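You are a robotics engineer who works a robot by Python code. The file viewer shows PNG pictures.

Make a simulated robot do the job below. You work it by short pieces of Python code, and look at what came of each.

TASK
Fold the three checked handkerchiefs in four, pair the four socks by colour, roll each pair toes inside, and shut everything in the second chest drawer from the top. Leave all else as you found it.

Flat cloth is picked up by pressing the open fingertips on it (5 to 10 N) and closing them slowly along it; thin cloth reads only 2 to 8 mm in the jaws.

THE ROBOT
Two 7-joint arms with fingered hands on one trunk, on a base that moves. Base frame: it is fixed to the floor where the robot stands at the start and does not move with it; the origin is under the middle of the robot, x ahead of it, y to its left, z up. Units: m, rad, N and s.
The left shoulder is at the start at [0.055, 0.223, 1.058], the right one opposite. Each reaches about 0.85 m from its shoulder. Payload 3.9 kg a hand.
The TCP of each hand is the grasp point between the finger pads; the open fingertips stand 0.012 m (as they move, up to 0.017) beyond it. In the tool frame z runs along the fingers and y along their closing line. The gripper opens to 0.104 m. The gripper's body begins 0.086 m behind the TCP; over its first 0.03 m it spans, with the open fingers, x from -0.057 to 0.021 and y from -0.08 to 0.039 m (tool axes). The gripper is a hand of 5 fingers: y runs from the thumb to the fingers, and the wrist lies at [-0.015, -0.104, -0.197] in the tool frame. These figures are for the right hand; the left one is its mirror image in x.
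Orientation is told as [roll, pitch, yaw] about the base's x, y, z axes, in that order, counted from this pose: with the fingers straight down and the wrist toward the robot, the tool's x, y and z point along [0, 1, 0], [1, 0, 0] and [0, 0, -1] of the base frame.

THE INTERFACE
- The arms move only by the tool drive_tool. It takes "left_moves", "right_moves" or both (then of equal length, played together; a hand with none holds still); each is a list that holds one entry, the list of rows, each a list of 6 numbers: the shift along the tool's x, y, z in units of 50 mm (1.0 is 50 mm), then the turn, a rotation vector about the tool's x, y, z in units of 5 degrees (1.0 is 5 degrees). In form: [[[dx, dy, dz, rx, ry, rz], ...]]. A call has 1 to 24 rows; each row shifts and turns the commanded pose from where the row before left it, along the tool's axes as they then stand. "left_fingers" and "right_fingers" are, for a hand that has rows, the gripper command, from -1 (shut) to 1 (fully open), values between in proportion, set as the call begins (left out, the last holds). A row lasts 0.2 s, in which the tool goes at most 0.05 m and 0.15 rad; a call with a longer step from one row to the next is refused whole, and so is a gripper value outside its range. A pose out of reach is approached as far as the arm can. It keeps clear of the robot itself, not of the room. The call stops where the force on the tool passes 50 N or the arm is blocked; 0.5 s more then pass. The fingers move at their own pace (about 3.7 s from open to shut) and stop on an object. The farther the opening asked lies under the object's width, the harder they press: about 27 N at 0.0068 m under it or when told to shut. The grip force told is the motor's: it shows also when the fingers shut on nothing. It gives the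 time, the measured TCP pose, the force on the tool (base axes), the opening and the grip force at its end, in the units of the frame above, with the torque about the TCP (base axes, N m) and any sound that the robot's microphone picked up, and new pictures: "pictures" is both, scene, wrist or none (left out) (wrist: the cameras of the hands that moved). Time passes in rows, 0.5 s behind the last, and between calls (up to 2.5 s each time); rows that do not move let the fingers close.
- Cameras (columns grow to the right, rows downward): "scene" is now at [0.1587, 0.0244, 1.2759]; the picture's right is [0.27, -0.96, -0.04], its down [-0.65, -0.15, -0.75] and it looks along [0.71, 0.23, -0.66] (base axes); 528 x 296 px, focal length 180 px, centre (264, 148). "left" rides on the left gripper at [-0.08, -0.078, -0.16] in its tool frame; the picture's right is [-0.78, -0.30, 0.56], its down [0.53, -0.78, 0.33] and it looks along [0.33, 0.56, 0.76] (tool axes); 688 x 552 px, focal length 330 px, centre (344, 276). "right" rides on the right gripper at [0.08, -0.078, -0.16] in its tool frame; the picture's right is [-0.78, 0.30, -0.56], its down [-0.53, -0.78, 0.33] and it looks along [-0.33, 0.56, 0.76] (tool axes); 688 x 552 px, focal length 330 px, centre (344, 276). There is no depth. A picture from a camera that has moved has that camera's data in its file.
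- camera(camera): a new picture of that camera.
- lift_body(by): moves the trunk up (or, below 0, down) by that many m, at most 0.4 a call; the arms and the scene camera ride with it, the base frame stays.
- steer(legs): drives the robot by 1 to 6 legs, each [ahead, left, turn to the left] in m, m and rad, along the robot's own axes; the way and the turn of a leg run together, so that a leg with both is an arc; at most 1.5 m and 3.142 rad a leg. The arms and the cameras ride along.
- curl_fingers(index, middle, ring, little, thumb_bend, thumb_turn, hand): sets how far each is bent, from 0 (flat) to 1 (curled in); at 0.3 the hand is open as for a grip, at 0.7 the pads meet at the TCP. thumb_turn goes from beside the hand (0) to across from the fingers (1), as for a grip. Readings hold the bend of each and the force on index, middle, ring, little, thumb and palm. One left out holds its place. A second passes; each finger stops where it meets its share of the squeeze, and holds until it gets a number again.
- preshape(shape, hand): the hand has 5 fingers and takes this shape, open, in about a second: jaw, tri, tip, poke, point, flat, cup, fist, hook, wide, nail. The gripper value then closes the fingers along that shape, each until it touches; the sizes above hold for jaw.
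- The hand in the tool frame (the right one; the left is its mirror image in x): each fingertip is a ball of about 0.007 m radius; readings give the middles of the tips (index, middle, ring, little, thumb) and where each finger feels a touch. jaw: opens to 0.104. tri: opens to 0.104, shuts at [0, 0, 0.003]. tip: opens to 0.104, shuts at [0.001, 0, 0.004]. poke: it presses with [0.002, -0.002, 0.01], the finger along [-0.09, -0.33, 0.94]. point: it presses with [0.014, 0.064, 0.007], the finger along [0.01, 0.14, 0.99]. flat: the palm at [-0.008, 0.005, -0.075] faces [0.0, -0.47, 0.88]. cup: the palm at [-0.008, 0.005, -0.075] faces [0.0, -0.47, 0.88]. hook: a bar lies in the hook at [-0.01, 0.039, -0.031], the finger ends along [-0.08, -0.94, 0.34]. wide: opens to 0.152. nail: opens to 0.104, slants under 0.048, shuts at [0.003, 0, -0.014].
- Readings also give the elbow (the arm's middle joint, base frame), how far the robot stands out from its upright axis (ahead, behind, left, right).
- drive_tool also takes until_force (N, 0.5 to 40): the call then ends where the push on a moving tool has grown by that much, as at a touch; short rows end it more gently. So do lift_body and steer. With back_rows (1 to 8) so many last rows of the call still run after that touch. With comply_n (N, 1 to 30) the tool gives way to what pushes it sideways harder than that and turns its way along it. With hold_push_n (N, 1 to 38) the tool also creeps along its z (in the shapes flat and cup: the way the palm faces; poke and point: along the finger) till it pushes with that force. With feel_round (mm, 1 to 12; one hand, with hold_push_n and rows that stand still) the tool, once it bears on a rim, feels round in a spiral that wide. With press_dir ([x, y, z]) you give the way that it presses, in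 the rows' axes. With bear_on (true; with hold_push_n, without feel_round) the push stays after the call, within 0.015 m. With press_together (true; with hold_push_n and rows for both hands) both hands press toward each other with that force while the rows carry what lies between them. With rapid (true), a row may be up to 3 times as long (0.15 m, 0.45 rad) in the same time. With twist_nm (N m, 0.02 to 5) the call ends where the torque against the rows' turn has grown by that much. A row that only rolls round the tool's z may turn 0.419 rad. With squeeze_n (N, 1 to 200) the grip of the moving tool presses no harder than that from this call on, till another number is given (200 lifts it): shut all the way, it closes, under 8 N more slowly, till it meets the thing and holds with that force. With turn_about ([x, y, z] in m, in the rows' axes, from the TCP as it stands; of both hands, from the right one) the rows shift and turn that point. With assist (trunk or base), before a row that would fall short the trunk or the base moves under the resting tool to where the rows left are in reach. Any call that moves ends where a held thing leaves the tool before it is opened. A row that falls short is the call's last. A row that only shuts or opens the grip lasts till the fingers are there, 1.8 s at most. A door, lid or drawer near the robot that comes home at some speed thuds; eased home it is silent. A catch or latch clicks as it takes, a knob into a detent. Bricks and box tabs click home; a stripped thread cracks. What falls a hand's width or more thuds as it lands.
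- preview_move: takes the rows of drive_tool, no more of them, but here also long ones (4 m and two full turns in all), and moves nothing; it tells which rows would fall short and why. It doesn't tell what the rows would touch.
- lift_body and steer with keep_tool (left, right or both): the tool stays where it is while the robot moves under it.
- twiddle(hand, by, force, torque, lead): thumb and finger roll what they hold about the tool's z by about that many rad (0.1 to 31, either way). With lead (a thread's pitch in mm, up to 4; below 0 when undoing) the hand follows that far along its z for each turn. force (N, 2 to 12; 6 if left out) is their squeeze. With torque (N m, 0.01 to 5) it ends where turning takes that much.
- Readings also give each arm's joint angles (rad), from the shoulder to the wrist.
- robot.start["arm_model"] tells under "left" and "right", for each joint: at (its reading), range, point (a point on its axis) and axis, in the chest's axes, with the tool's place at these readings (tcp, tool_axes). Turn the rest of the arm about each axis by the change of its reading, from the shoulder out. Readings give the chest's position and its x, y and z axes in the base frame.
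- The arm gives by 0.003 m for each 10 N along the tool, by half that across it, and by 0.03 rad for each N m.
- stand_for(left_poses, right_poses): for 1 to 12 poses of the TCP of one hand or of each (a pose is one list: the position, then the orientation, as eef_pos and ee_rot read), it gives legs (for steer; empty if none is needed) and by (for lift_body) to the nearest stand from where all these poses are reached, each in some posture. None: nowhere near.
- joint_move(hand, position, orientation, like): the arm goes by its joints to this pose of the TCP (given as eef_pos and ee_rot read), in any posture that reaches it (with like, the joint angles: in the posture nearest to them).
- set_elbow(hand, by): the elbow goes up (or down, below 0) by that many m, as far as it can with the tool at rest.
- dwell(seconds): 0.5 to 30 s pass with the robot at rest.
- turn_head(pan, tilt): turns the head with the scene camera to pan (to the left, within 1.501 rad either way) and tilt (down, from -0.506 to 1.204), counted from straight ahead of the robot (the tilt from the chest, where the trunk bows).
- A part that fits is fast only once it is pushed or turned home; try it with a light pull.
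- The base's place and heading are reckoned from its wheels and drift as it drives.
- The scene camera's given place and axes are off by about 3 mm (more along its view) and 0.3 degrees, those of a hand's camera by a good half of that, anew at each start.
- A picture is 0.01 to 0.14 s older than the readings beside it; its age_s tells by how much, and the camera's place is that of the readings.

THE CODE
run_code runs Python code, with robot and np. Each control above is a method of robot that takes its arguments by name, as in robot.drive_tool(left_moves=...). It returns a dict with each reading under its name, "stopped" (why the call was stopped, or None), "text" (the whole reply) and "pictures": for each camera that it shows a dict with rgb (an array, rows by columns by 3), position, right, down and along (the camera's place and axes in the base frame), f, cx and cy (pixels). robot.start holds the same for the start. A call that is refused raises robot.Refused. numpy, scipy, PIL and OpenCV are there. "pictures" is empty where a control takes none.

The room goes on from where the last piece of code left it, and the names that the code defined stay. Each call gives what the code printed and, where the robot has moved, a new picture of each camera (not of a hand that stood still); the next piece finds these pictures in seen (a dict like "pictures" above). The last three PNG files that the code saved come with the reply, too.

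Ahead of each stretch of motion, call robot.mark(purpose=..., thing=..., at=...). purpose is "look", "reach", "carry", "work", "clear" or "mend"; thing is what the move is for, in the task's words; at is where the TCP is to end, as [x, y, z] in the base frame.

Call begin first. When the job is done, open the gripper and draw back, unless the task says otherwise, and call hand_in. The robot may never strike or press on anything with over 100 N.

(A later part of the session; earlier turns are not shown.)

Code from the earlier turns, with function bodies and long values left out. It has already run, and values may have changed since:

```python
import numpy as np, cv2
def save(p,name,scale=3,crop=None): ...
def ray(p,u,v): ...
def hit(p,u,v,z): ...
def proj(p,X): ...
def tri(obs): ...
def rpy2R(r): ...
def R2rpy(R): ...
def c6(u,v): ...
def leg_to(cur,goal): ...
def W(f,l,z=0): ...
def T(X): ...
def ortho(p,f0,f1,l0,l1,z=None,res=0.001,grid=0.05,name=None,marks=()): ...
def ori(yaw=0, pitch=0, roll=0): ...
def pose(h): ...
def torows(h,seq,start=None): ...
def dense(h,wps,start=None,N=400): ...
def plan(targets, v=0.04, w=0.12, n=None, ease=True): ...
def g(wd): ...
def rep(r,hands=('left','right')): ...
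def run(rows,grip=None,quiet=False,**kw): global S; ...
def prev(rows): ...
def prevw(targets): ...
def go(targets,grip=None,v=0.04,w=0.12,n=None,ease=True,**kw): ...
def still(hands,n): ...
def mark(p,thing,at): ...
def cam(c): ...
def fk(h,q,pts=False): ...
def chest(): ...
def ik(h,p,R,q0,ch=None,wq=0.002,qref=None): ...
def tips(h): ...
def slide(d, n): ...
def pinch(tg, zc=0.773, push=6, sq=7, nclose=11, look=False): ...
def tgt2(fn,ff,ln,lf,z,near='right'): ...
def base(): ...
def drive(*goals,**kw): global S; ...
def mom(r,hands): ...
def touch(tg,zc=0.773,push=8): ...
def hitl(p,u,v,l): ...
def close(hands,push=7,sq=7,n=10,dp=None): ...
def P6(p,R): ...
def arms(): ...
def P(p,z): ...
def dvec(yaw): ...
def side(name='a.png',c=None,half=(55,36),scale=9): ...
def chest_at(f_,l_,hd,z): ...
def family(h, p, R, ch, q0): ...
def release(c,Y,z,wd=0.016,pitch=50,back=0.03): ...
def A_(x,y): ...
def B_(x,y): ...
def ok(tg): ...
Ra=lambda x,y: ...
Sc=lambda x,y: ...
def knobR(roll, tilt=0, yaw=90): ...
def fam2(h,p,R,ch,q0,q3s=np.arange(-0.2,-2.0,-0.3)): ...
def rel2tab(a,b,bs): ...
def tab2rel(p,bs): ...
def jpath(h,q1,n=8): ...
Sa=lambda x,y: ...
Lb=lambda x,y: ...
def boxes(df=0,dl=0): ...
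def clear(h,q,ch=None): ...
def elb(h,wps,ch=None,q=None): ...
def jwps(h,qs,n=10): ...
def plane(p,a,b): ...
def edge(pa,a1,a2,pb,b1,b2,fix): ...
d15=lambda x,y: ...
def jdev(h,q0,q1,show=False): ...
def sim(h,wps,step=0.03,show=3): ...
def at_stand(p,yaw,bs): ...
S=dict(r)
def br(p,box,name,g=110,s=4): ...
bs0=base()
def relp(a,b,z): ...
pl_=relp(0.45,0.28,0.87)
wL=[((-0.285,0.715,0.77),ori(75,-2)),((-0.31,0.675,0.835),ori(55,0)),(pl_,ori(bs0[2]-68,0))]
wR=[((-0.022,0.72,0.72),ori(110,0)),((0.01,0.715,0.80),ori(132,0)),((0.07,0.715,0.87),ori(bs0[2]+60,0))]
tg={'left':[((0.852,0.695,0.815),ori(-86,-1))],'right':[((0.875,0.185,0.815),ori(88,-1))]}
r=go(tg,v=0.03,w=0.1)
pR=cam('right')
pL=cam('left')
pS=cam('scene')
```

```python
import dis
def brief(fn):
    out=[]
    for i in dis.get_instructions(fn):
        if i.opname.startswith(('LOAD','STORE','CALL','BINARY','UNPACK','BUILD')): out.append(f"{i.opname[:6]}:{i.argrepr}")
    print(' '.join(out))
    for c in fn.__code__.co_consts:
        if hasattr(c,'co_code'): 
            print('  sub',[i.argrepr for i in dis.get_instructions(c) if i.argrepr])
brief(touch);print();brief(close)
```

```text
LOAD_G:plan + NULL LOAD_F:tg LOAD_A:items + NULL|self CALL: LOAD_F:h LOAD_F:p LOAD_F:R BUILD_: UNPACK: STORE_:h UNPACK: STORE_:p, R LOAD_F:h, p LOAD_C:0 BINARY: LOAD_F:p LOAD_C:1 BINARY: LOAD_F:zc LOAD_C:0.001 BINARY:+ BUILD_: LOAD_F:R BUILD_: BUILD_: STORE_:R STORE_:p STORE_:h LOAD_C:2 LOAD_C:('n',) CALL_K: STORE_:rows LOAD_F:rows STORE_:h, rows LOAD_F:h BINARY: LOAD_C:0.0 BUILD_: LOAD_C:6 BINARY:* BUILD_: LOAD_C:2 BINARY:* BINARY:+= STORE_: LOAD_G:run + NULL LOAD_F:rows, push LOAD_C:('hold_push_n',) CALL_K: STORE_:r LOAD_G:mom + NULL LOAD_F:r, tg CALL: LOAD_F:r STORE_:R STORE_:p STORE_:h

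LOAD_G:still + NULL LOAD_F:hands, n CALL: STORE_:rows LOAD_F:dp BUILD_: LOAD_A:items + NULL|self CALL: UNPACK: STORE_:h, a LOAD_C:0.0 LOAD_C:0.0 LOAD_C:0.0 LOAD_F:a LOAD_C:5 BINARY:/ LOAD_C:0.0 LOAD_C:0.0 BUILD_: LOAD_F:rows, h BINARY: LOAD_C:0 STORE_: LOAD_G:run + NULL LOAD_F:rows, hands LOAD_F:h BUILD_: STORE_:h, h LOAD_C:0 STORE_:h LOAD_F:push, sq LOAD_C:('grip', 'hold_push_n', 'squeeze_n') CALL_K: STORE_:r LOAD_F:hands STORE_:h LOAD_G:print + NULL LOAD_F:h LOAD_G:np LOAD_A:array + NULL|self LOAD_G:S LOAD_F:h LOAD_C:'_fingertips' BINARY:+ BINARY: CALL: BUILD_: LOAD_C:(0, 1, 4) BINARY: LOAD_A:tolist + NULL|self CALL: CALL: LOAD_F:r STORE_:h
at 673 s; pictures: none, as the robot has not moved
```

```python
RLp=ori(-82,-1);RRp=ori(87,4)
pLp=(0.848,0.702);pRp=(0.870,0.1865)
tg={'left':[((*pLp,0.781),RLp)],'right':[((*pRp,0.781),RRp)]}
assert ok(tg)
r=go(tg,v=0.012)
r=touch({'left':(pLp,RLp),'right':(pRp,RRp)},zc=0.7725,push=5)
print(tips('left'));print(tips('right'))
pR=cam('right');pL=cam('left')
save(pL,'a.png',3,crop=(250,230,520,470));save(pR,'b.png',3,crop=(200,230,470,470))
```

```text
t 674.5 stopped: None
  left [0.8484 0.7019 0.7808] rpy [ -0.1   0.9 -82.2] F [0.6 0.3 0.4] w 0.0292 gf 0.1 ff [0.0, 0.0, 0.1, 0.0, 0.0, 0.0]
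  right [0.8706 0.1866 0.7812] rpy [-0.2 -4.3 86.9] F [0.  0.3 0.4] w 0.0335 gf 0.1 ff [0.1, 0.0, 0.0, 0.0, 0.0, 0.1]
  > left joints allow a turn about the tool's z of: [2.094, -3.665]
  > right joints allow a turn about the tool's z of: [0.349, -2.618]
t 675.7 stopped: None
  left [0.848  0.7022 0.7728] rpy [ -0.    1.  -82.2] F [0.4 0.2 3.9] w 0.0304 gf 0.0 ff [0.6, 0.0, 0.0, 0.0, 0.1, 0.0]
  right [0.8704 0.1864 0.7739] rpy [ 0.1 -3.7 86.9] F [-0.2 -1.1  8.6] w 0.032 gf 0.0 ff [0.1, 0.0, 0.1, 0.1, 8.3, 0.0]
  > left_mean force: [0.25, -0.62, 3.44]
  > left_touch: [[-0.0101, 0.024, 0.0126], -, -, -, -]
  > right_mean force: [-0.96, -0.09, 8.65]
  > right_touch: [-, -, -, -, [0.0031, -0.0265, 0.0119]]
  > left joints allow a turn about the tool's z of: [2.094, -3.665]
  > right joints allow a turn about the tool's z of: [0.349, -2.618]
  left Fz 3.9 M tool [ 0.12 -0.01  0.02] tip z [0.768  0.7677 0.7712 0.7839 0.7702]
  right Fz 8.6 M tool [ 0.3   0.   -0.02] tip z [0.7716 0.7713 0.7742 0.7872 0.7695]
[[0.8443 0.6793 0.768 ]
 [0.8622 0.681  0.7677]
 [0.8793 0.6831 0.7712]
 [0.8934 0.6819 0.7839]
 [0.8446 0.7261 0.7702]]
[[0.8656 0.2094 0.7716]
 [0.8816 0.2082 0.7713]
 [0.8985 0.2076 0.7742]
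 [0.9149 0.209  0.7872]
 [0.8691 0.1628 0.7695]]
at 676 s; pictures: scene, right, left, a.png, b.png
```

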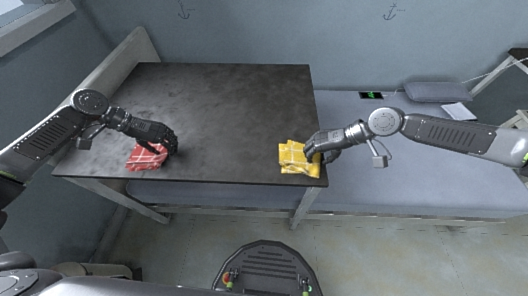

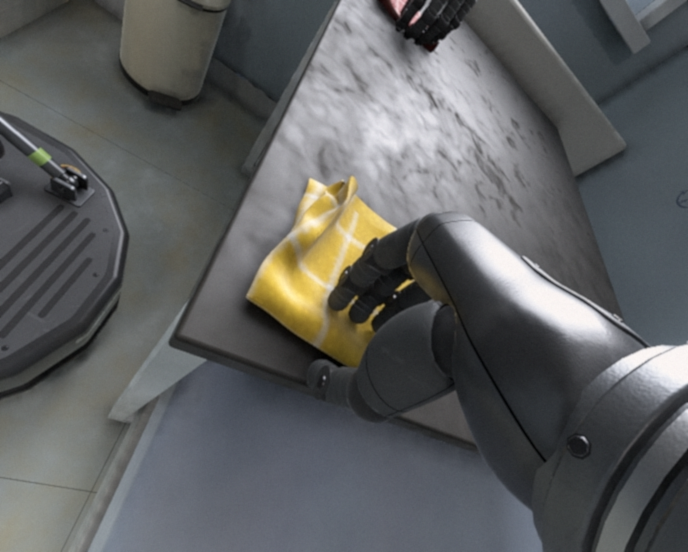

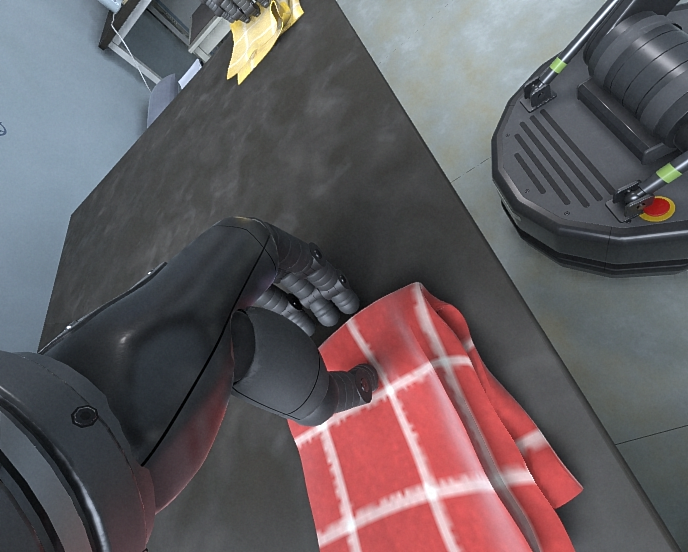

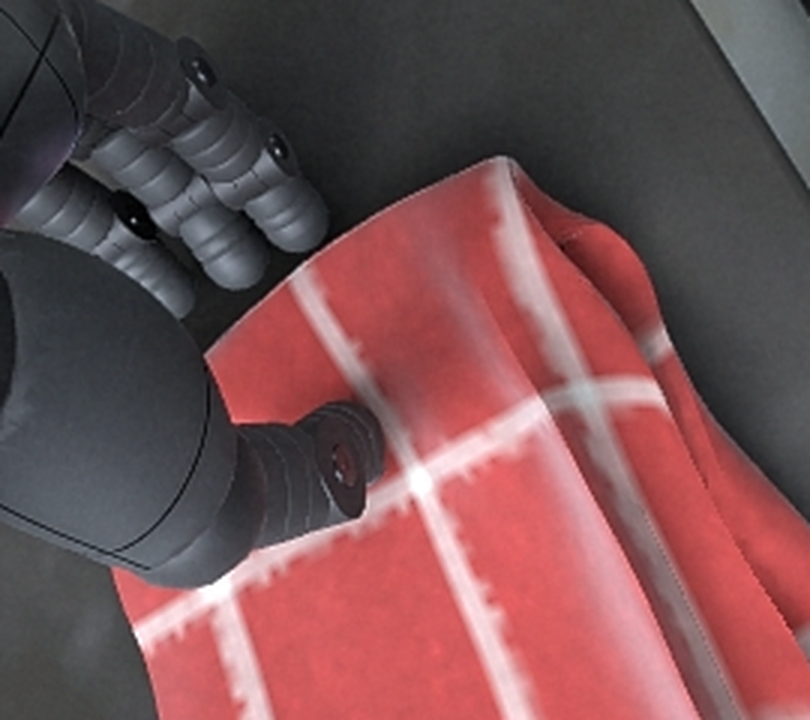

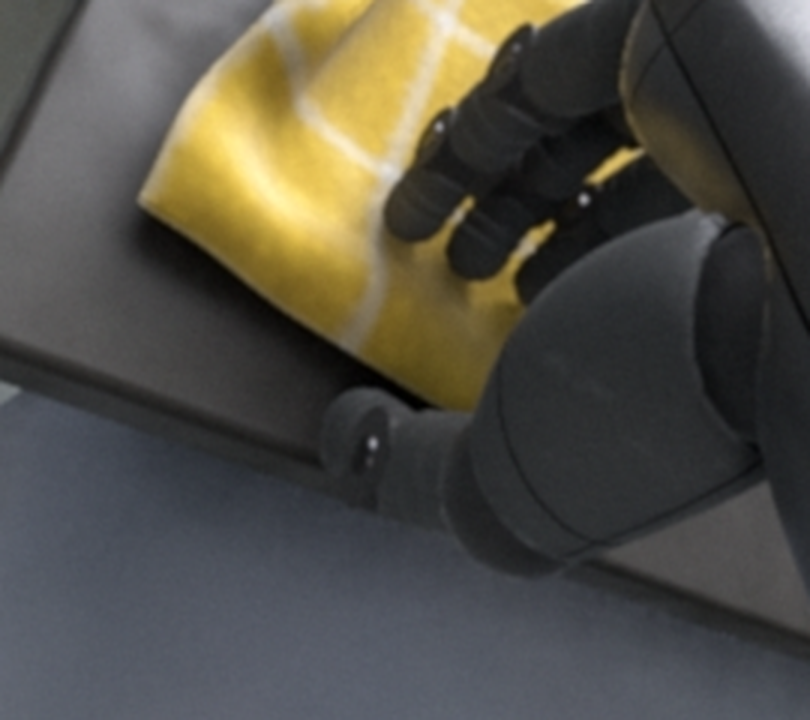

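```python
mark('work','pinch red and yellow handkerchiefs at the spine',(0.848,0.702,0.773))
r=close(['left','right'],push=5,sq=7,n=8)
mark('carry','red and yellow handkerchiefs',(0.848,0.712,0.805))
r=go({'left':[((0.847,0.708,0.805),RLp)],'right':[((0.870,0.193,0.805),ori(87,2))]},v=0.008)
pR=cam('right');pL=cam('left')
save(pL,'a.png',2,crop=(200,200,688,552));save(pR,'b.png',2.5,crop=(150,130,500,470))
```

```text
t 679.3 stopped: None
  left [0.8478 0.7022 0.7732] rpy [  0.1   1.  -81.7] F [1.1 0.1 5.2] w 0.0 gf 6.8 ff [0.1, 0.0, 0.0, 0.0, 0.0, 0.0]
  right [0.87   0.1863 0.7743] rpy [ 0.1 -4.  86.9] F [-0.5 -0.1  6. ] w 0.0 gf 7.2 ff [0.0, 0.0, 0.0, 0.0, 0.9, 0.0]
  > left_mean force: [0.04, -1.0, 5.12]
  > right_mean force: [-0.35, 0.4, 4.73]
  > right_touch: [-, -, -, -, [0.005, -0.0133, 0.0132]]
  > left joints allow a turn about the tool's z of: [2.094, -3.665]
  > right joints allow a turn about the tool's z of: [0.349, -2.618]
left [[-0.0072, 0.0028, 0.0044], [0.0108, 0.0033, 0.0049], [-0.0002, -0.0109, 0.0032]]
right [[0.0069, 0.004, 0.0047], [-0.0114, 0.0003, 0.005], [0.0006, -0.0078, 0.0057]]
t 680.8 stopped: None
  left [0.8472 0.7083 0.803 ] rpy [ -0.1   0.9 -82.1] F [0.2 0.6 0.5] w 0.0 gf 7.4 ff [0.0, 0.0, 0.0, 0.0, 0.1, 0.1]
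  right [0.8697 0.1934 0.8028] rpy [-0.  -2.  86.8] F [0.2 0.1 0.2] w 0.0 gf 7.4 ff [0.0, 0.1, 0.0, 0.0, 0.1, 0.1]
  > left joints allow a turn about the tool's z of: [2.094, -3.665]
  > right joints allow a turn about the tool's z of: [0.349, -2.793]
at 681 s; pictures: scene, right, left, a.png, b.png
```

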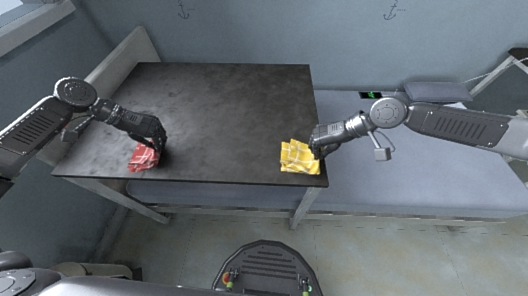

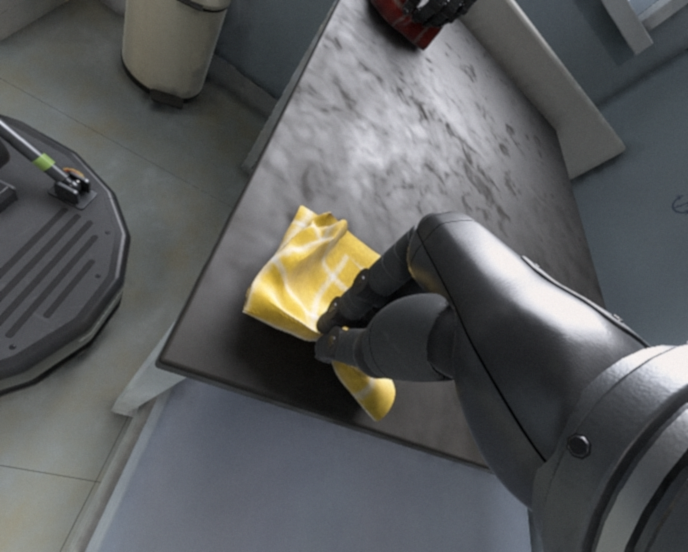

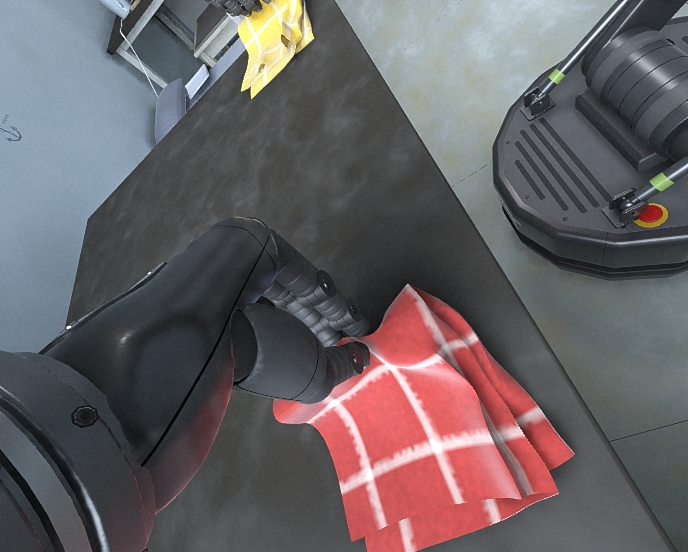

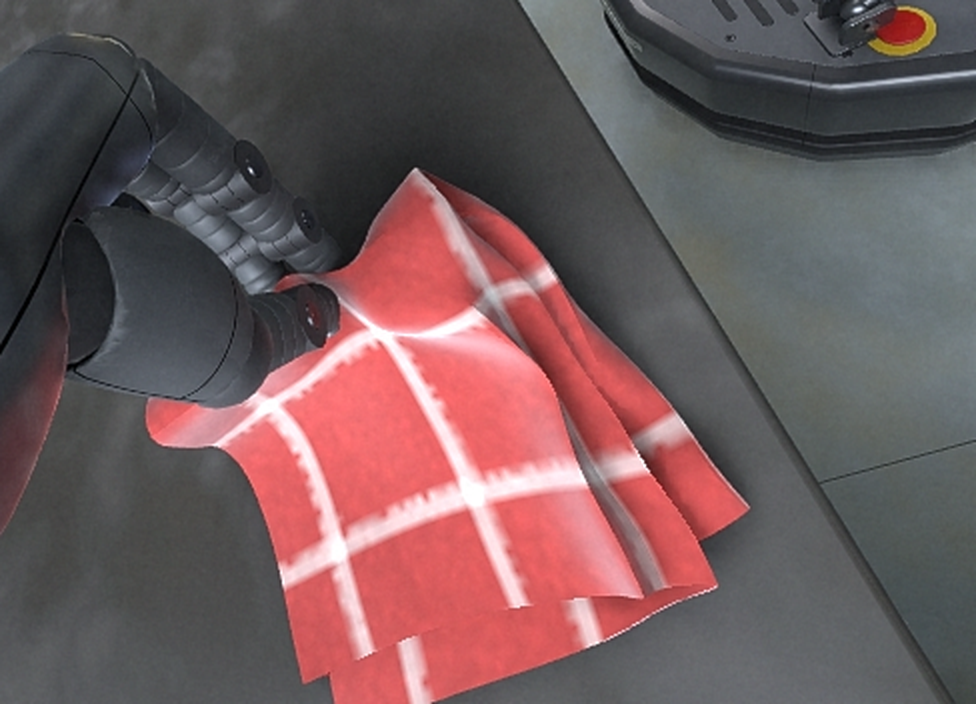

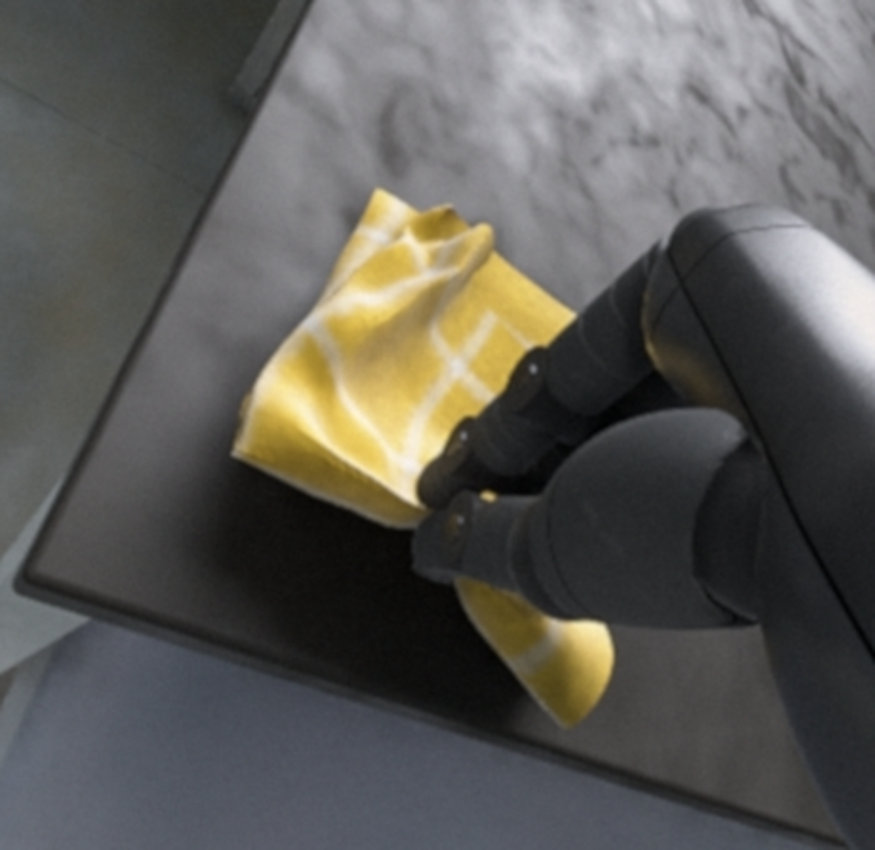

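```python
import io as _io,contextlib
def quiet_elb(h,wps,ch,q):
    b=_io.StringIO()
    with contextlib.redirect_stdout(b): qq=elb(h,wps,ch=ch,q=q)
    return b.getvalue(),qq
qL=np.array(S['left_joint angles']);qR=np.array(S['right_joint angles'])
for bs in [(0.03,0.25,103.5),(0.0,0.29,103.5),(-0.02,0.30,100),(0.02,0.30,106)]:
    ch=chest_at(*bs,1.09)
    def rp(a,b,z): p=rel2tab(a,b,bs);return (p[0],p[1],z)
    wl=[(rp(0.44,0.36,0.915),ori(bs[2]-70,0)),(rp(0.44,0.28,0.915),ori(bs[2]-36,3)),((-0.42,0.65,0.80),ori(85,-2)),((-0.43,0.635,0.70),ori(92,-6)),((-0.43,0.70,0.648),ori(92,-6)),((-0.43,0.778,0.578),ori(92,-5))]
    wr=[(rp(0.44,-0.08,0.915),ori(bs[2]+70,0)),(rp(0.44,-0.02,0.915),ori(bs[2]+25,5)),((-0.145,0.76,0.79),ori(105,12)),((-0.145,0.795,0.70),ori(97,16)),((-0.145,0.73,0.645),ori(95,3)),((-0.145,0.66,0.578),ori(95,-12))]
    print(bs)
    print(quiet_elb('left',wl,ch,qL)[0],end='');print(quiet_elb('right',wr,ch,qR)[0])
```

```text
(0.03, 0.25, 103.5)
  left [-0.423  0.594  0.915] err 0.000 0.00 elbow [-0.519  0.261  1.017] q [ 0.88  1.26 -0.47  1.73  1.88 -1.48 -0.85] (0.168, 'hand', 'top')
  left [-0.345  0.612  0.915] err 0.000 0.00 elbow [-0.518  0.249  1.012] q [ 0.75  1.27 -0.41  2.15  1.43 -1.2   0.09] (0.159, 'hand', 'top')
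  left [-0.42  0.65  0.8 ] err 0.000 0.00 elbow [-0.506  0.259  0.971] q [ 0.63  1.16 -0.53  1.89  1.11 -1.09  0.2 ] (0.108, 'hand', 'k1l')
  left [-0.43   0.635  0.7  ] err 0.000 0.00 elbow [-0.491  0.254  0.937] q [ 0.49  1.08 -0.59  1.78  0.93 -0.98  0.31] (0.074, 'hand', 'front')
  left [-0.43   0.7    0.648] err 0.000 0.00 elbow [-0.456  0.316  0.894] q [ 0.64  0.84 -0.68  1.45  0.87 -0.94  0.17] (0.074, 'hand', 'front')
  left [-0.43   0.778  0.578] err 0.000 0.00 elbow [-0.394  0.406  0.875] q [ 0.83  0.53 -0.74  0.86  0.9  -0.75 -0.11] (0.043, 'fore', 'front')
  right [0.005 0.697 0.915] err 0.000 0.00 elbow [0.402 0.627 1.15 ] q [ 1.99  0.82 -1.85  2.02  1.79 -0.79 -0.09] (0.074, 'hand', 'top')
  right [-0.053  0.683  0.915] err 0.000 0.00 elbow [0.329 0.663 1.129] q [ 1.86  0.58 -1.68  2.22  0.96 -1.24  1.34] (0.087, 'hand', 'top')
  right [-0.145  0.76   0.79 ] err 0.000 0.00 elbow [0.195 0.674 1.04 ] q [ 1.57  0.17 -1.82  1.7   0.53 -1.39  1.75] (0.007, 'hand', 'k1r')
  right [-0.145  0.795  0.7  ] err 0.000 0.00 elbow [0.166 0.655 0.983] q [ 1.4   0.07 -1.92  1.41  0.35 -1.33  1.89] (0.011, 'hand', 'chest')
  right [-0.145  0.73   0.645] err 0.000 0.00 elbow [0.158 0.642 0.954] q [ 1.3   0.04 -1.89  1.4   0.49 -1.33  1.87] (0.067, 'wrist', 'front')
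  right [-0.145  0.66   0.578] err 0.000 0.00 elbow [0.151 0.62  0.917] q [ 1.17 -0.   -1.87  1.3   0.65 -1.24  1.79] (0.021, 'wrist', 'front')

(0.0, 0.29, 103.5)
  left [-0.453  0.634  0.915] err 0.000 0.00 elbow [-0.549  0.301  1.017] q [ 0.88  1.26 -0.47  1.73  1.88 -1.48 -0.85] (0.128, 'hand', 'top')
  left [-0.375  0.652  0.915] err 0.000 0.00 elbow [-0.548  0.289  1.012] q [ 0.75  1.27 -0.41  2.15  1.43 -1.2   0.09] (0.12, 'hand', 'top')
  left [-0.42  0.65  0.8 ] err 0.000 0.00 elbow [-0.543  0.268  0.993] q [ 0.5   1.27 -0.49  2.08  1.07 -1.04  0.36] (0.108, 'hand', 'k1l')
  left [-0.43   0.635  0.7  ] err 0.000 0.00 elbow [-0.528  0.264  0.954] q [ 0.35  1.16 -0.57  1.96  0.84 -0.95  0.47] (0.074, 'hand', 'front')
  left [-0.43   0.7    0.648] err 0.000 0.00 elbow [-0.495  0.321  0.898] q [ 0.52  0.91 -0.67  1.66  0.78 -0.95  0.33] (0.074, 'hand', 'front')
  left [-0.43   0.778  0.578] err 0.000 0.00 elbow [-0.443  0.398  0.863] q [ 0.69  0.63 -0.75  1.17  0.78 -0.79  0.12] (0.037, 'fore', 'front')
  right [-0.025  0.737  0.915] err 0.000 0.00 elbow [0.372 0.667 1.15 ] q [ 1.99  0.82 -1.85  2.02  1.79 -0.79 -0.09] (0.036, 'hand', 'top')
  right [-0.083  0.723  0.915] err 0.000 0.00 elbow [0.299 0.703 1.129] q [ 1.86  0.58 -1.68  2.22  0.96 -1.24  1.34] (0.049, 'hand', 'top')
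  right [-0.145  0.76   0.79 ] err 0.000 0.00 elbow [0.186 0.715 1.036] q [ 1.56  0.23 -1.84  1.9   0.49 -1.5   1.82] (0.007, 'hand', 'k1r')
  right [-0.145  0.795  0.7  ] err 0.000 0.00 elbow [0.162 0.699 0.98 ] q [ 1.39  0.15 -1.95  1.63  0.3  -1.46  1.96] (0.011, 'hand', 'chest')
  right [-0.145  0.73   0.645] err 0.000 0.00 elbow [0.153 0.685 0.948] q [ 1.29  0.11 -1.92  1.6   0.44 -1.44  1.96] (0.067, 'wrist', 'front')
  right [-0.145  0.66   0.578] err 0.000 0.00 elbow [0.148 0.663 0.91 ] q [ 1.15  0.08 -1.91  1.5   0.57 -1.32  1.9 ] (0.021, 'wrist', 'front')

(-0.02, 0.3, 100)
  left [-0.451  0.671  0.915] err 0.000 0.00 elbow [-0.567  0.344  1.017] q [ 0.88  1.26 -0.47  1.73  1.88 -1.48 -0.85] (0.092, 'hand', 'top')
  left [-0.372  0.685  0.915] err 0.000 0.00 elbow [-0.567  0.332  1.012] q [ 0.75  1.27 -0.41  2.15  1.43 -1.2   0.09] (0.087, 'hand', 'top')
  left [-0.42  0.65  0.8 ] err 0.000 0.00 elbow [-0.573  0.284  1.048] q [ 0.43  1.46 -0.56  2.2   1.03 -0.89  0.55] (0.108, 'hand', 'k1l')
  left [-0.43   0.635  0.7  ] err 0.000 0.00 elbow [-0.563  0.288  0.995] q [ 0.29  1.32 -0.64  2.07  0.76 -0.86  0.7 ] (0.074, 'hand', 'front')
  left [-0.43   0.7    0.648] err 0.000 0.00 elbow [-0.533  0.335  0.924] q [ 0.47  1.04 -0.73  1.78  0.74 -0.89  0.52] (0.074, 'hand', 'front')
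  left [-0.43   0.778  0.578] err 0.000 0.00 elbow [-0.482  0.404  0.875] q [ 0.63  0.75 -0.82  1.32  0.74 -0.77  0.32] (0.042, 'fore', 'front')
  right [-0.018  0.747  0.915] err 0.000 0.00 elbow [0.375 0.653 1.15 ] q [ 1.99  0.82 -1.85  2.02  1.79 -0.79 -0.09] (0.026, 'hand', 'top')
  right [-0.077  0.737  0.915] err 0.000 0.00 elbow [0.303 0.694 1.129] q [ 1.86  0.58 -1.68  2.22  0.96 -1.24  1.34] (0.037, 'hand', 'top')
  right [-0.145  0.76   0.79 ] err 0.000 0.00 elbow [0.187 0.713 1.034] q [ 1.55  0.22 -1.84  1.94  0.48 -1.5   1.81] (0.007, 'hand', 'k1r')
  right [-0.145  0.795  0.7  ] err 0.000 0.00 elbow [0.163 0.697 0.978] q [ 1.38  0.14 -1.95  1.66  0.28 -1.46  1.95] (0.011, 'hand', 'chest')
  right [-0.145  0.73   0.645] err 0.000 0.00 elbow [0.155 0.683 0.946] q [ 1.28  0.1  -1.93  1.64  0.41 -1.44  1.95] (0.067, 'wrist', 'front')
  right [-0.145  0.66   0.578] err 0.000 0.00 elbow [0.149 0.661 0.908] q [ 1.15  0.07 -1.93  1.54  0.55 -1.33  1.89] (0.021, 'wrist', 'front')

(0.02, 0.3, 106)
  left [-0.447  0.624  0.915] err 0.000 0.00 elbow [-0.529  0.287  1.017] q [ 0.88  1.26 -0.47  1.73  1.88 -1.48 -0.85] (0.138, 'hand', 'top')
  left [-0.37   0.646  0.915] err 0.000 0.00 elbow [-0.528  0.275  1.012] q [ 0.75  1.27 -0.41  2.15  1.43 -1.2   0.09] (0.128, 'hand', 'top')
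  left [-0.42  0.65  0.8 ] err 0.000 0.00 elbow [-0.52   0.261  0.988] q [ 0.53  1.25 -0.51  2.03  1.11 -1.04  0.27] (0.108, 'hand', 'k1l')
  left [-0.43   0.635  0.7  ] err 0.000 0.00 elbow [-0.506  0.258  0.95 ] q [ 0.39  1.15 -0.58  1.92  0.89 -0.95  0.38] (0.074, 'hand', 'front')
  left [-0.43   0.7    0.648] err 0.000 0.00 elbow [-0.475  0.318  0.897] q [ 0.55  0.89 -0.68  1.61  0.83 -0.94  0.24] (0.074, 'hand', 'front')
  left [-0.43   0.778  0.578] err 0.000 0.00 elbow [-0.423  0.399  0.864] q [ 0.72  0.61 -0.76  1.12  0.83 -0.79  0.03] (0.038, 'fore', 'front')
  right [-0.024  0.745  0.915] err 0.000 0.00 elbow [0.376 0.692 1.15 ] q [ 1.99  0.82 -1.85  2.02  1.79 -0.79 -0.09] (0.03, 'hand', 'top')
  right [-0.082  0.728  0.915] err 0.000 0.00 elbow [0.3   0.726 1.129] q [ 1.86  0.58 -1.68  2.22  0.96 -1.24  1.34] (0.043, 'hand', 'top')
  right [-0.145  0.76   0.79 ] err 0.000 0.00 elbow [0.18  0.732 1.036] q [ 1.56  0.21 -1.84  1.9   0.51 -1.55  1.86] (0.007, 'hand', 'k1r')
  right [-0.145  0.795  0.7  ] err 0.000 0.00 elbow [0.158 0.715 0.981] q [ 1.39  0.13 -1.95  1.62  0.32 -1.5   2.  ] (0.011, 'hand', 'chest')
  right [-0.145  0.73   0.645] err 0.000 0.00 elbow [0.15  0.7   0.948] q [ 1.28  0.09 -1.92  1.59  0.45 -1.47  2.  ] (0.067, 'wrist', 'front')
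  right [-0.145  0.66   0.578] err 0.000 0.00 elbow [0.145 0.676 0.909] q [ 1.15  0.06 -1.9   1.49  0.58 -1.35  1.94] (0.021, 'wrist', 'front')
at 681 s; pictures: none, as the robot has not moved
```

```python
bs0=base()
pl_=rel2tab(0.44,0.28,bs0);pr_=rel2tab(0.44,-0.04,bs0);print(pl_,pr_)
wL=[((0.843,0.738,0.85),ori(-82,0)),((0.841,0.755,0.905),ori(-80,0)),((0.85,0.70,0.93),ori(-65,1)),((pl_[0],pl_[1],0.928),ori(bs0[2]-34,2))]
wR=[((0.87,0.225,0.85),ori(87,1)),((0.87,0.25,0.90),ori(86,0)),((0.871,0.262,0.922),ori(82,0)),((pr_[0],pr_[1],0.928),ori(bs0[2]+76,0))]
assert ok({'left':wL,'right':wR})
mark('carry','red and yellow handkerchiefs to the second drawer',(pl_[0],pl_[1],0.928))
r=go({'left':wL,'right':wR},v=0.024,w=0.09)
pR=cam('right');pL=cam('left');pS=cam('scene')
save(pS,'s.png',4,crop=(130,60,400,220));arms()
```

```text
[0.8671 0.5932] [0.8716 0.2733]
t 684.4 stopped: None
  left [0.8663 0.5929 0.9279] rpy [  0.3  -2.1 -33. ] F [0.4 0.7 0.4] w 0.0 gf 6.5 ff [0.0, 0.1, 0.1, 0.0, 0.0, 0.0]
  right [0.8713 0.2735 0.9271] rpy [ 0.2  0.2 77.3] F [0.2 0.5 0. ] w 0.0 gf 6.7 ff [0.1, 0.0, 0.1, 0.1, 0.0, 0.0]
  > left joints allow a turn about the tool's z of: [3.316, -2.618]
  > right joints allow a turn about the tool's z of: [3.491, -2.967]
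  left elbow [0.5575 0.8436 1.019 ] q [0.883, 1.26, -0.51, 2.155, 1.41, -1.25, 0.168]
  right elbow [ 0.7354 -0.104   1.165 ] q [2.014, 0.695, -1.845, 1.929, 1.909, -0.794, -0.209]
  chest [0.4385 0.3105 1.0909] pitch 0.123 travel [-0.207, 0.185] [0.5, 0.41, 0.61, 0.49]
at 685 s; pictures: scene, right, left, s.png
```

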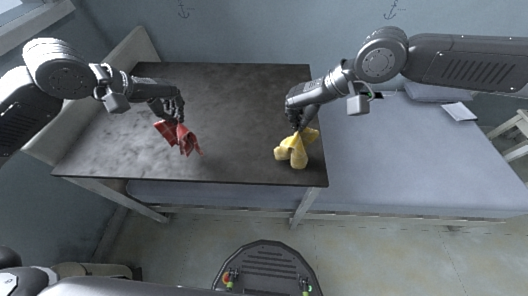

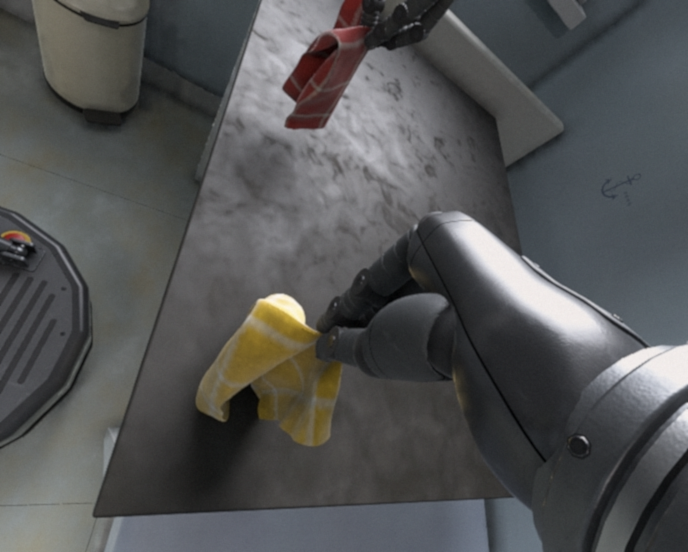

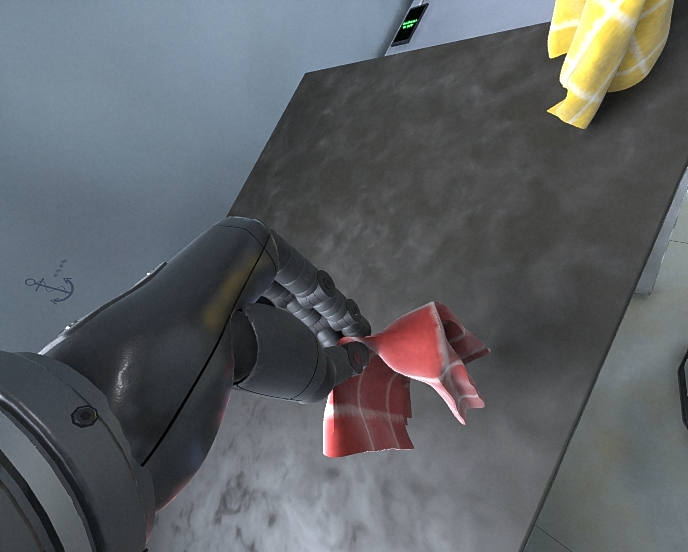

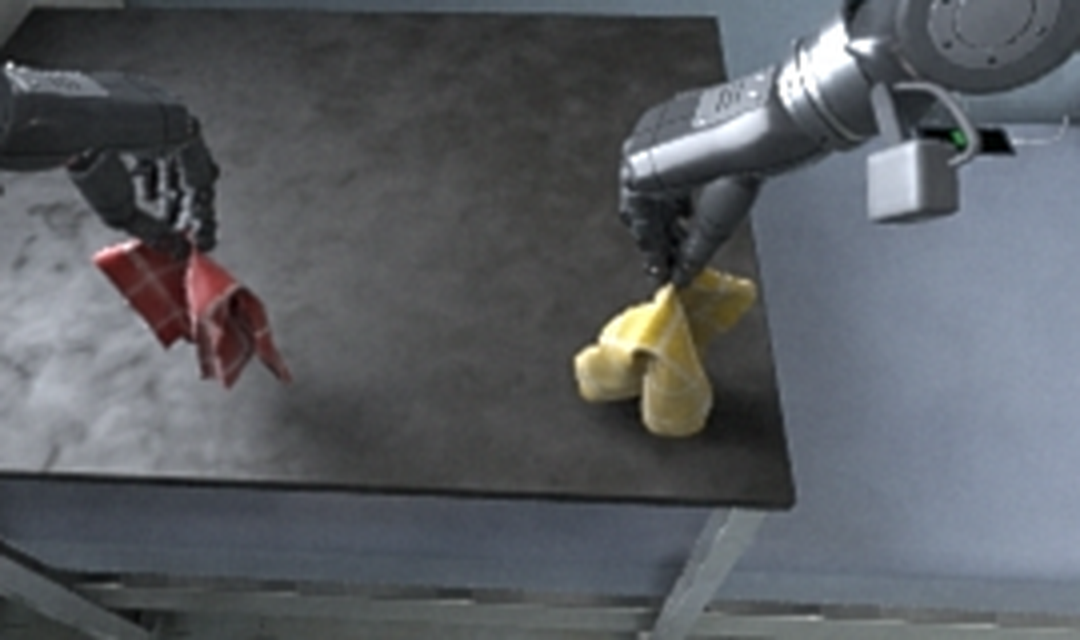

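```python
mark('carry','red and yellow handkerchiefs to the second drawer',(-0.145,0.68,0.928))
r=drive((0.205,0.135,45),(0.075,0.145,98),(0.035,0.22,105))
pR=cam('right');pL=cam('left');pS=cam('scene')
save(pS,'s.png',2.5);save(pL,'l.png',1.5);save(pR,'r.png',1.5);arms()
print(T(pose('left')[0]),T(pose('right')[0]))
```

```text
base [  0.0415   0.2219 104.221 ] None [0.5, 0.41, 0.61, 0.49]
  left elbow [-0.5077  0.2227  1.019 ] q [0.885, 1.258, -0.508, 2.155, 1.412, -1.251, 0.168]
  right elbow [0.3749 0.6107 1.165 ] q [2.016, 0.696, -1.845, 1.93, 1.909, -0.796, -0.209]
  chest [0.0381 0.2276 1.0909] pitch 0.122 travel [-0.207, 0.184] [0.5, 0.41, 0.61, 0.49]
[-0.3337  0.5802  0.9287] [-0.0239  0.6573  0.928 ]
at 691 s; pictures: scene, right, left, s.png, l.png, r.png
```

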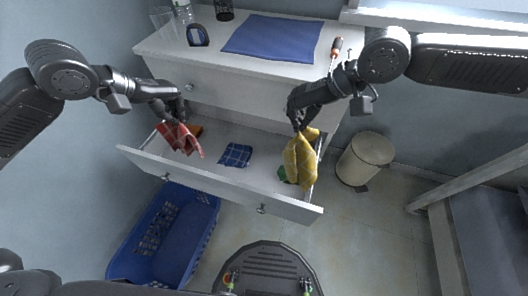

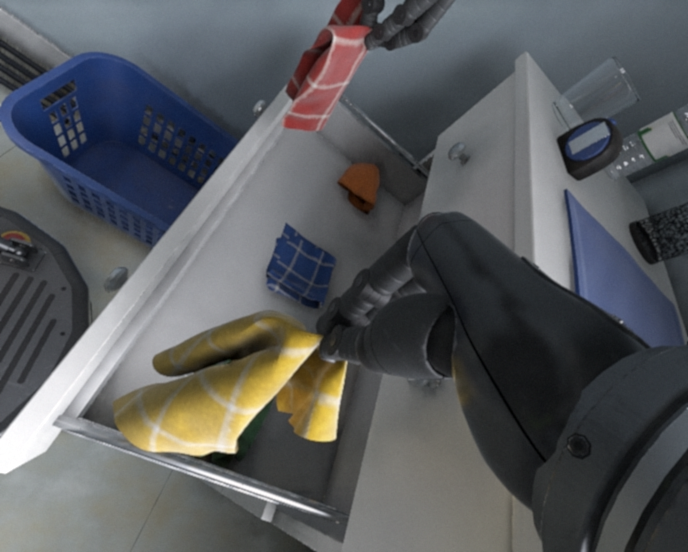

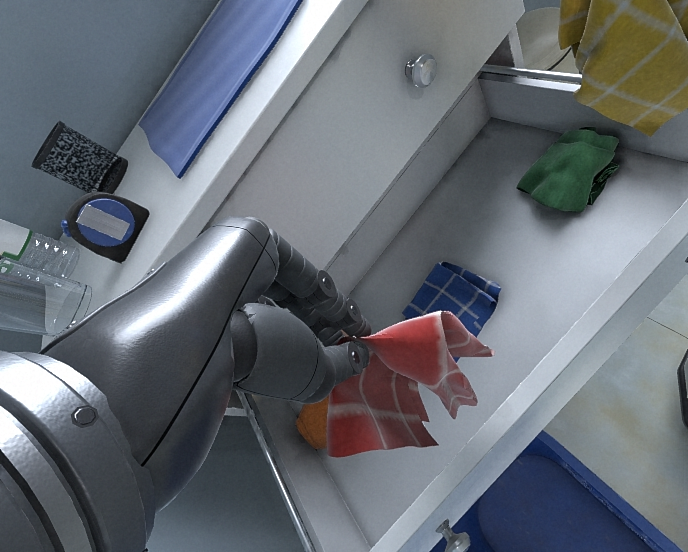

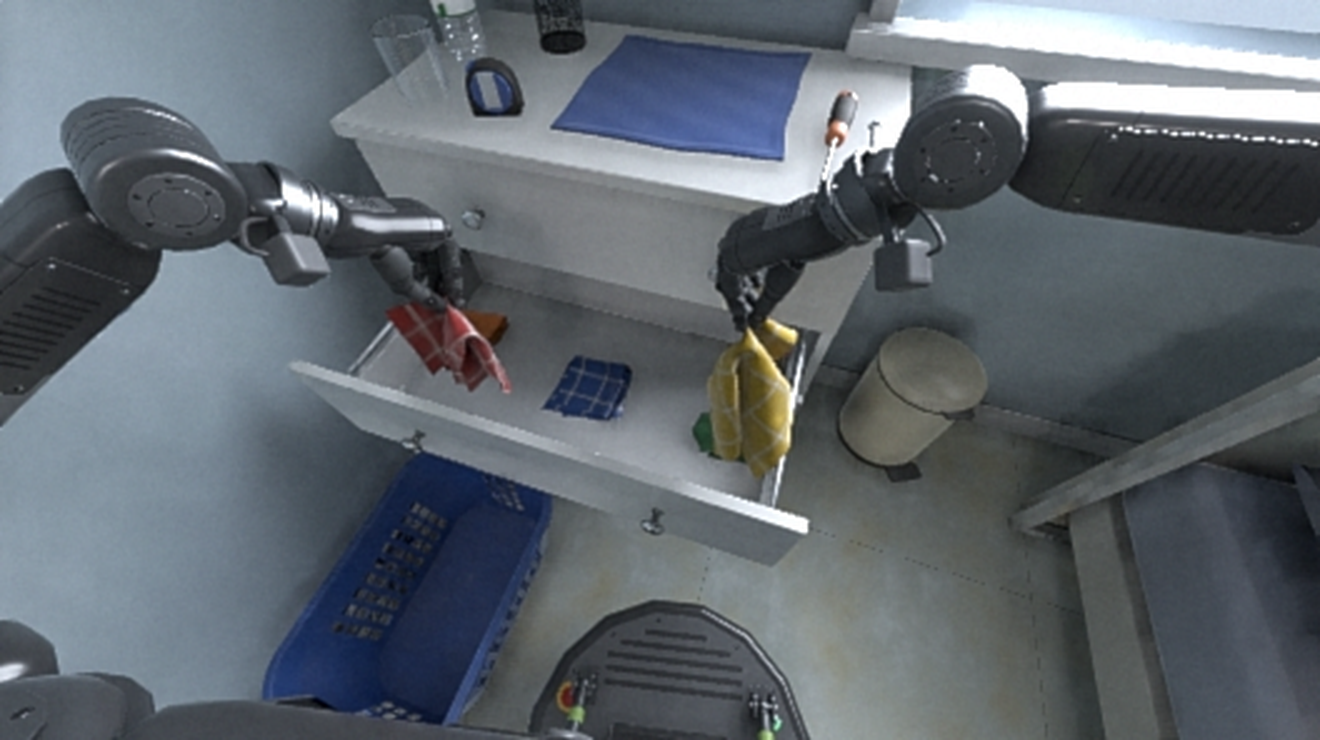

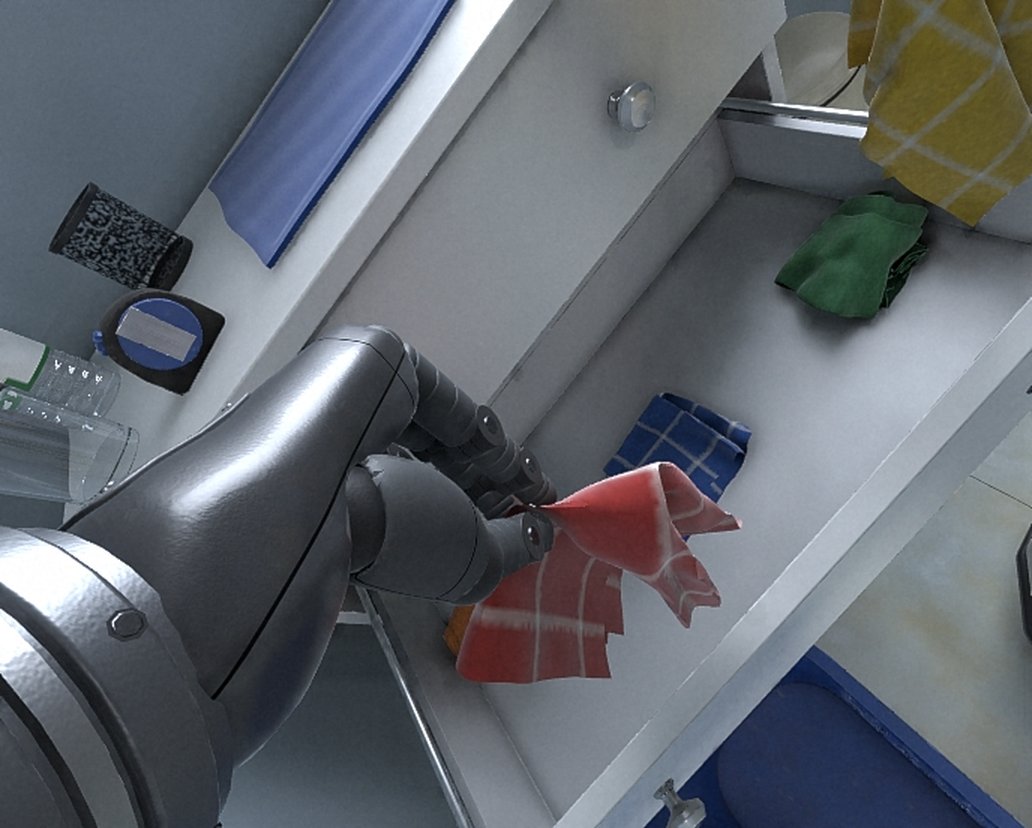

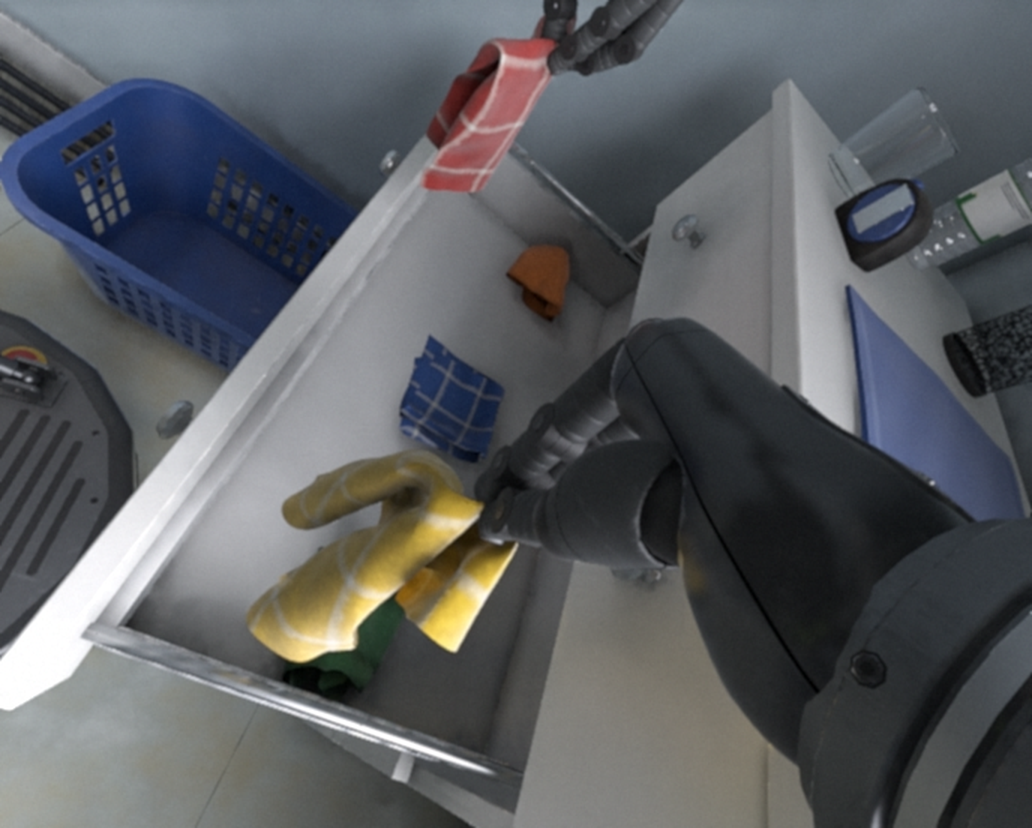

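```python
save(pS,'s.png',10,crop=(270,115,335,205))
save(pR,'r.png',5,crop=(150,285,370,460))
save(pL,'l.png',6,crop=(540,0,688,150))
print('back right floor',T(hit(pL,735/1.5,177/1.5,0.563)))
print('k1l',T(tri([(pR,688/1.5,231/1.5),(pS,473/2.5,217/2.5)])[0]))
print('k1r',T(tri([(pL,632/1.5,107/1.5),(pR,632/1.5,568/1.5)])[0]), T(hit(pL,632/1.5,107/1.5,0.828)))
print('front top corners',T(hit(pS,291/2.5,364/2.5,0.737)),T(hit(pS,808/2.5,520/2.5,0.737)),T(hit(pS,806/2.5,532/2.5,0.737)))
print('blue',[np.round(T(hit(pR,u/1.5,v/1.5,0.567)),3) for u,v in [(430,336),(503,388),(478,460),(402,430)]])
print('orange',[np.round(T(hit(pR,u/1.5,v/1.5,0.575)),3) for u,v in [(508,275),(552,320)]])
print('green',[np.round(T(hit(pL,u/1.5,v/1.5,0.58)),3) for u,v in [(777,280),(872,316),(830,312)]])
```

```text
back right floor [0.0457 0.9119 0.563 ]
k1l [-0.4816  0.8049  0.8366]
k1r [-0.0869  0.8237  0.8222] [-0.091   0.8177  0.828 ]
front top corners [-0.6588  0.5224  0.737 ] [0.1095 0.5486 0.737 ] [0.1095 0.5338 0.737 ]
blue [array([-0.35 ,  0.648,  0.567]), array([-0.35 ,  0.77 ,  0.567]), array([-0.234,  0.777,  0.567]), array([-0.213,  0.675,  0.567])]
orange [array([-0.526,  0.702,  0.575]), array([-0.509,  0.797,  0.575])]
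green [array([-0.063,  0.76 ,  0.58 ]), array([-0.061,  0.659,  0.58 ]), array([-0.073,  0.692,  0.58 ])]
at 691 s; pictures: s.png, r.png, l.png
```

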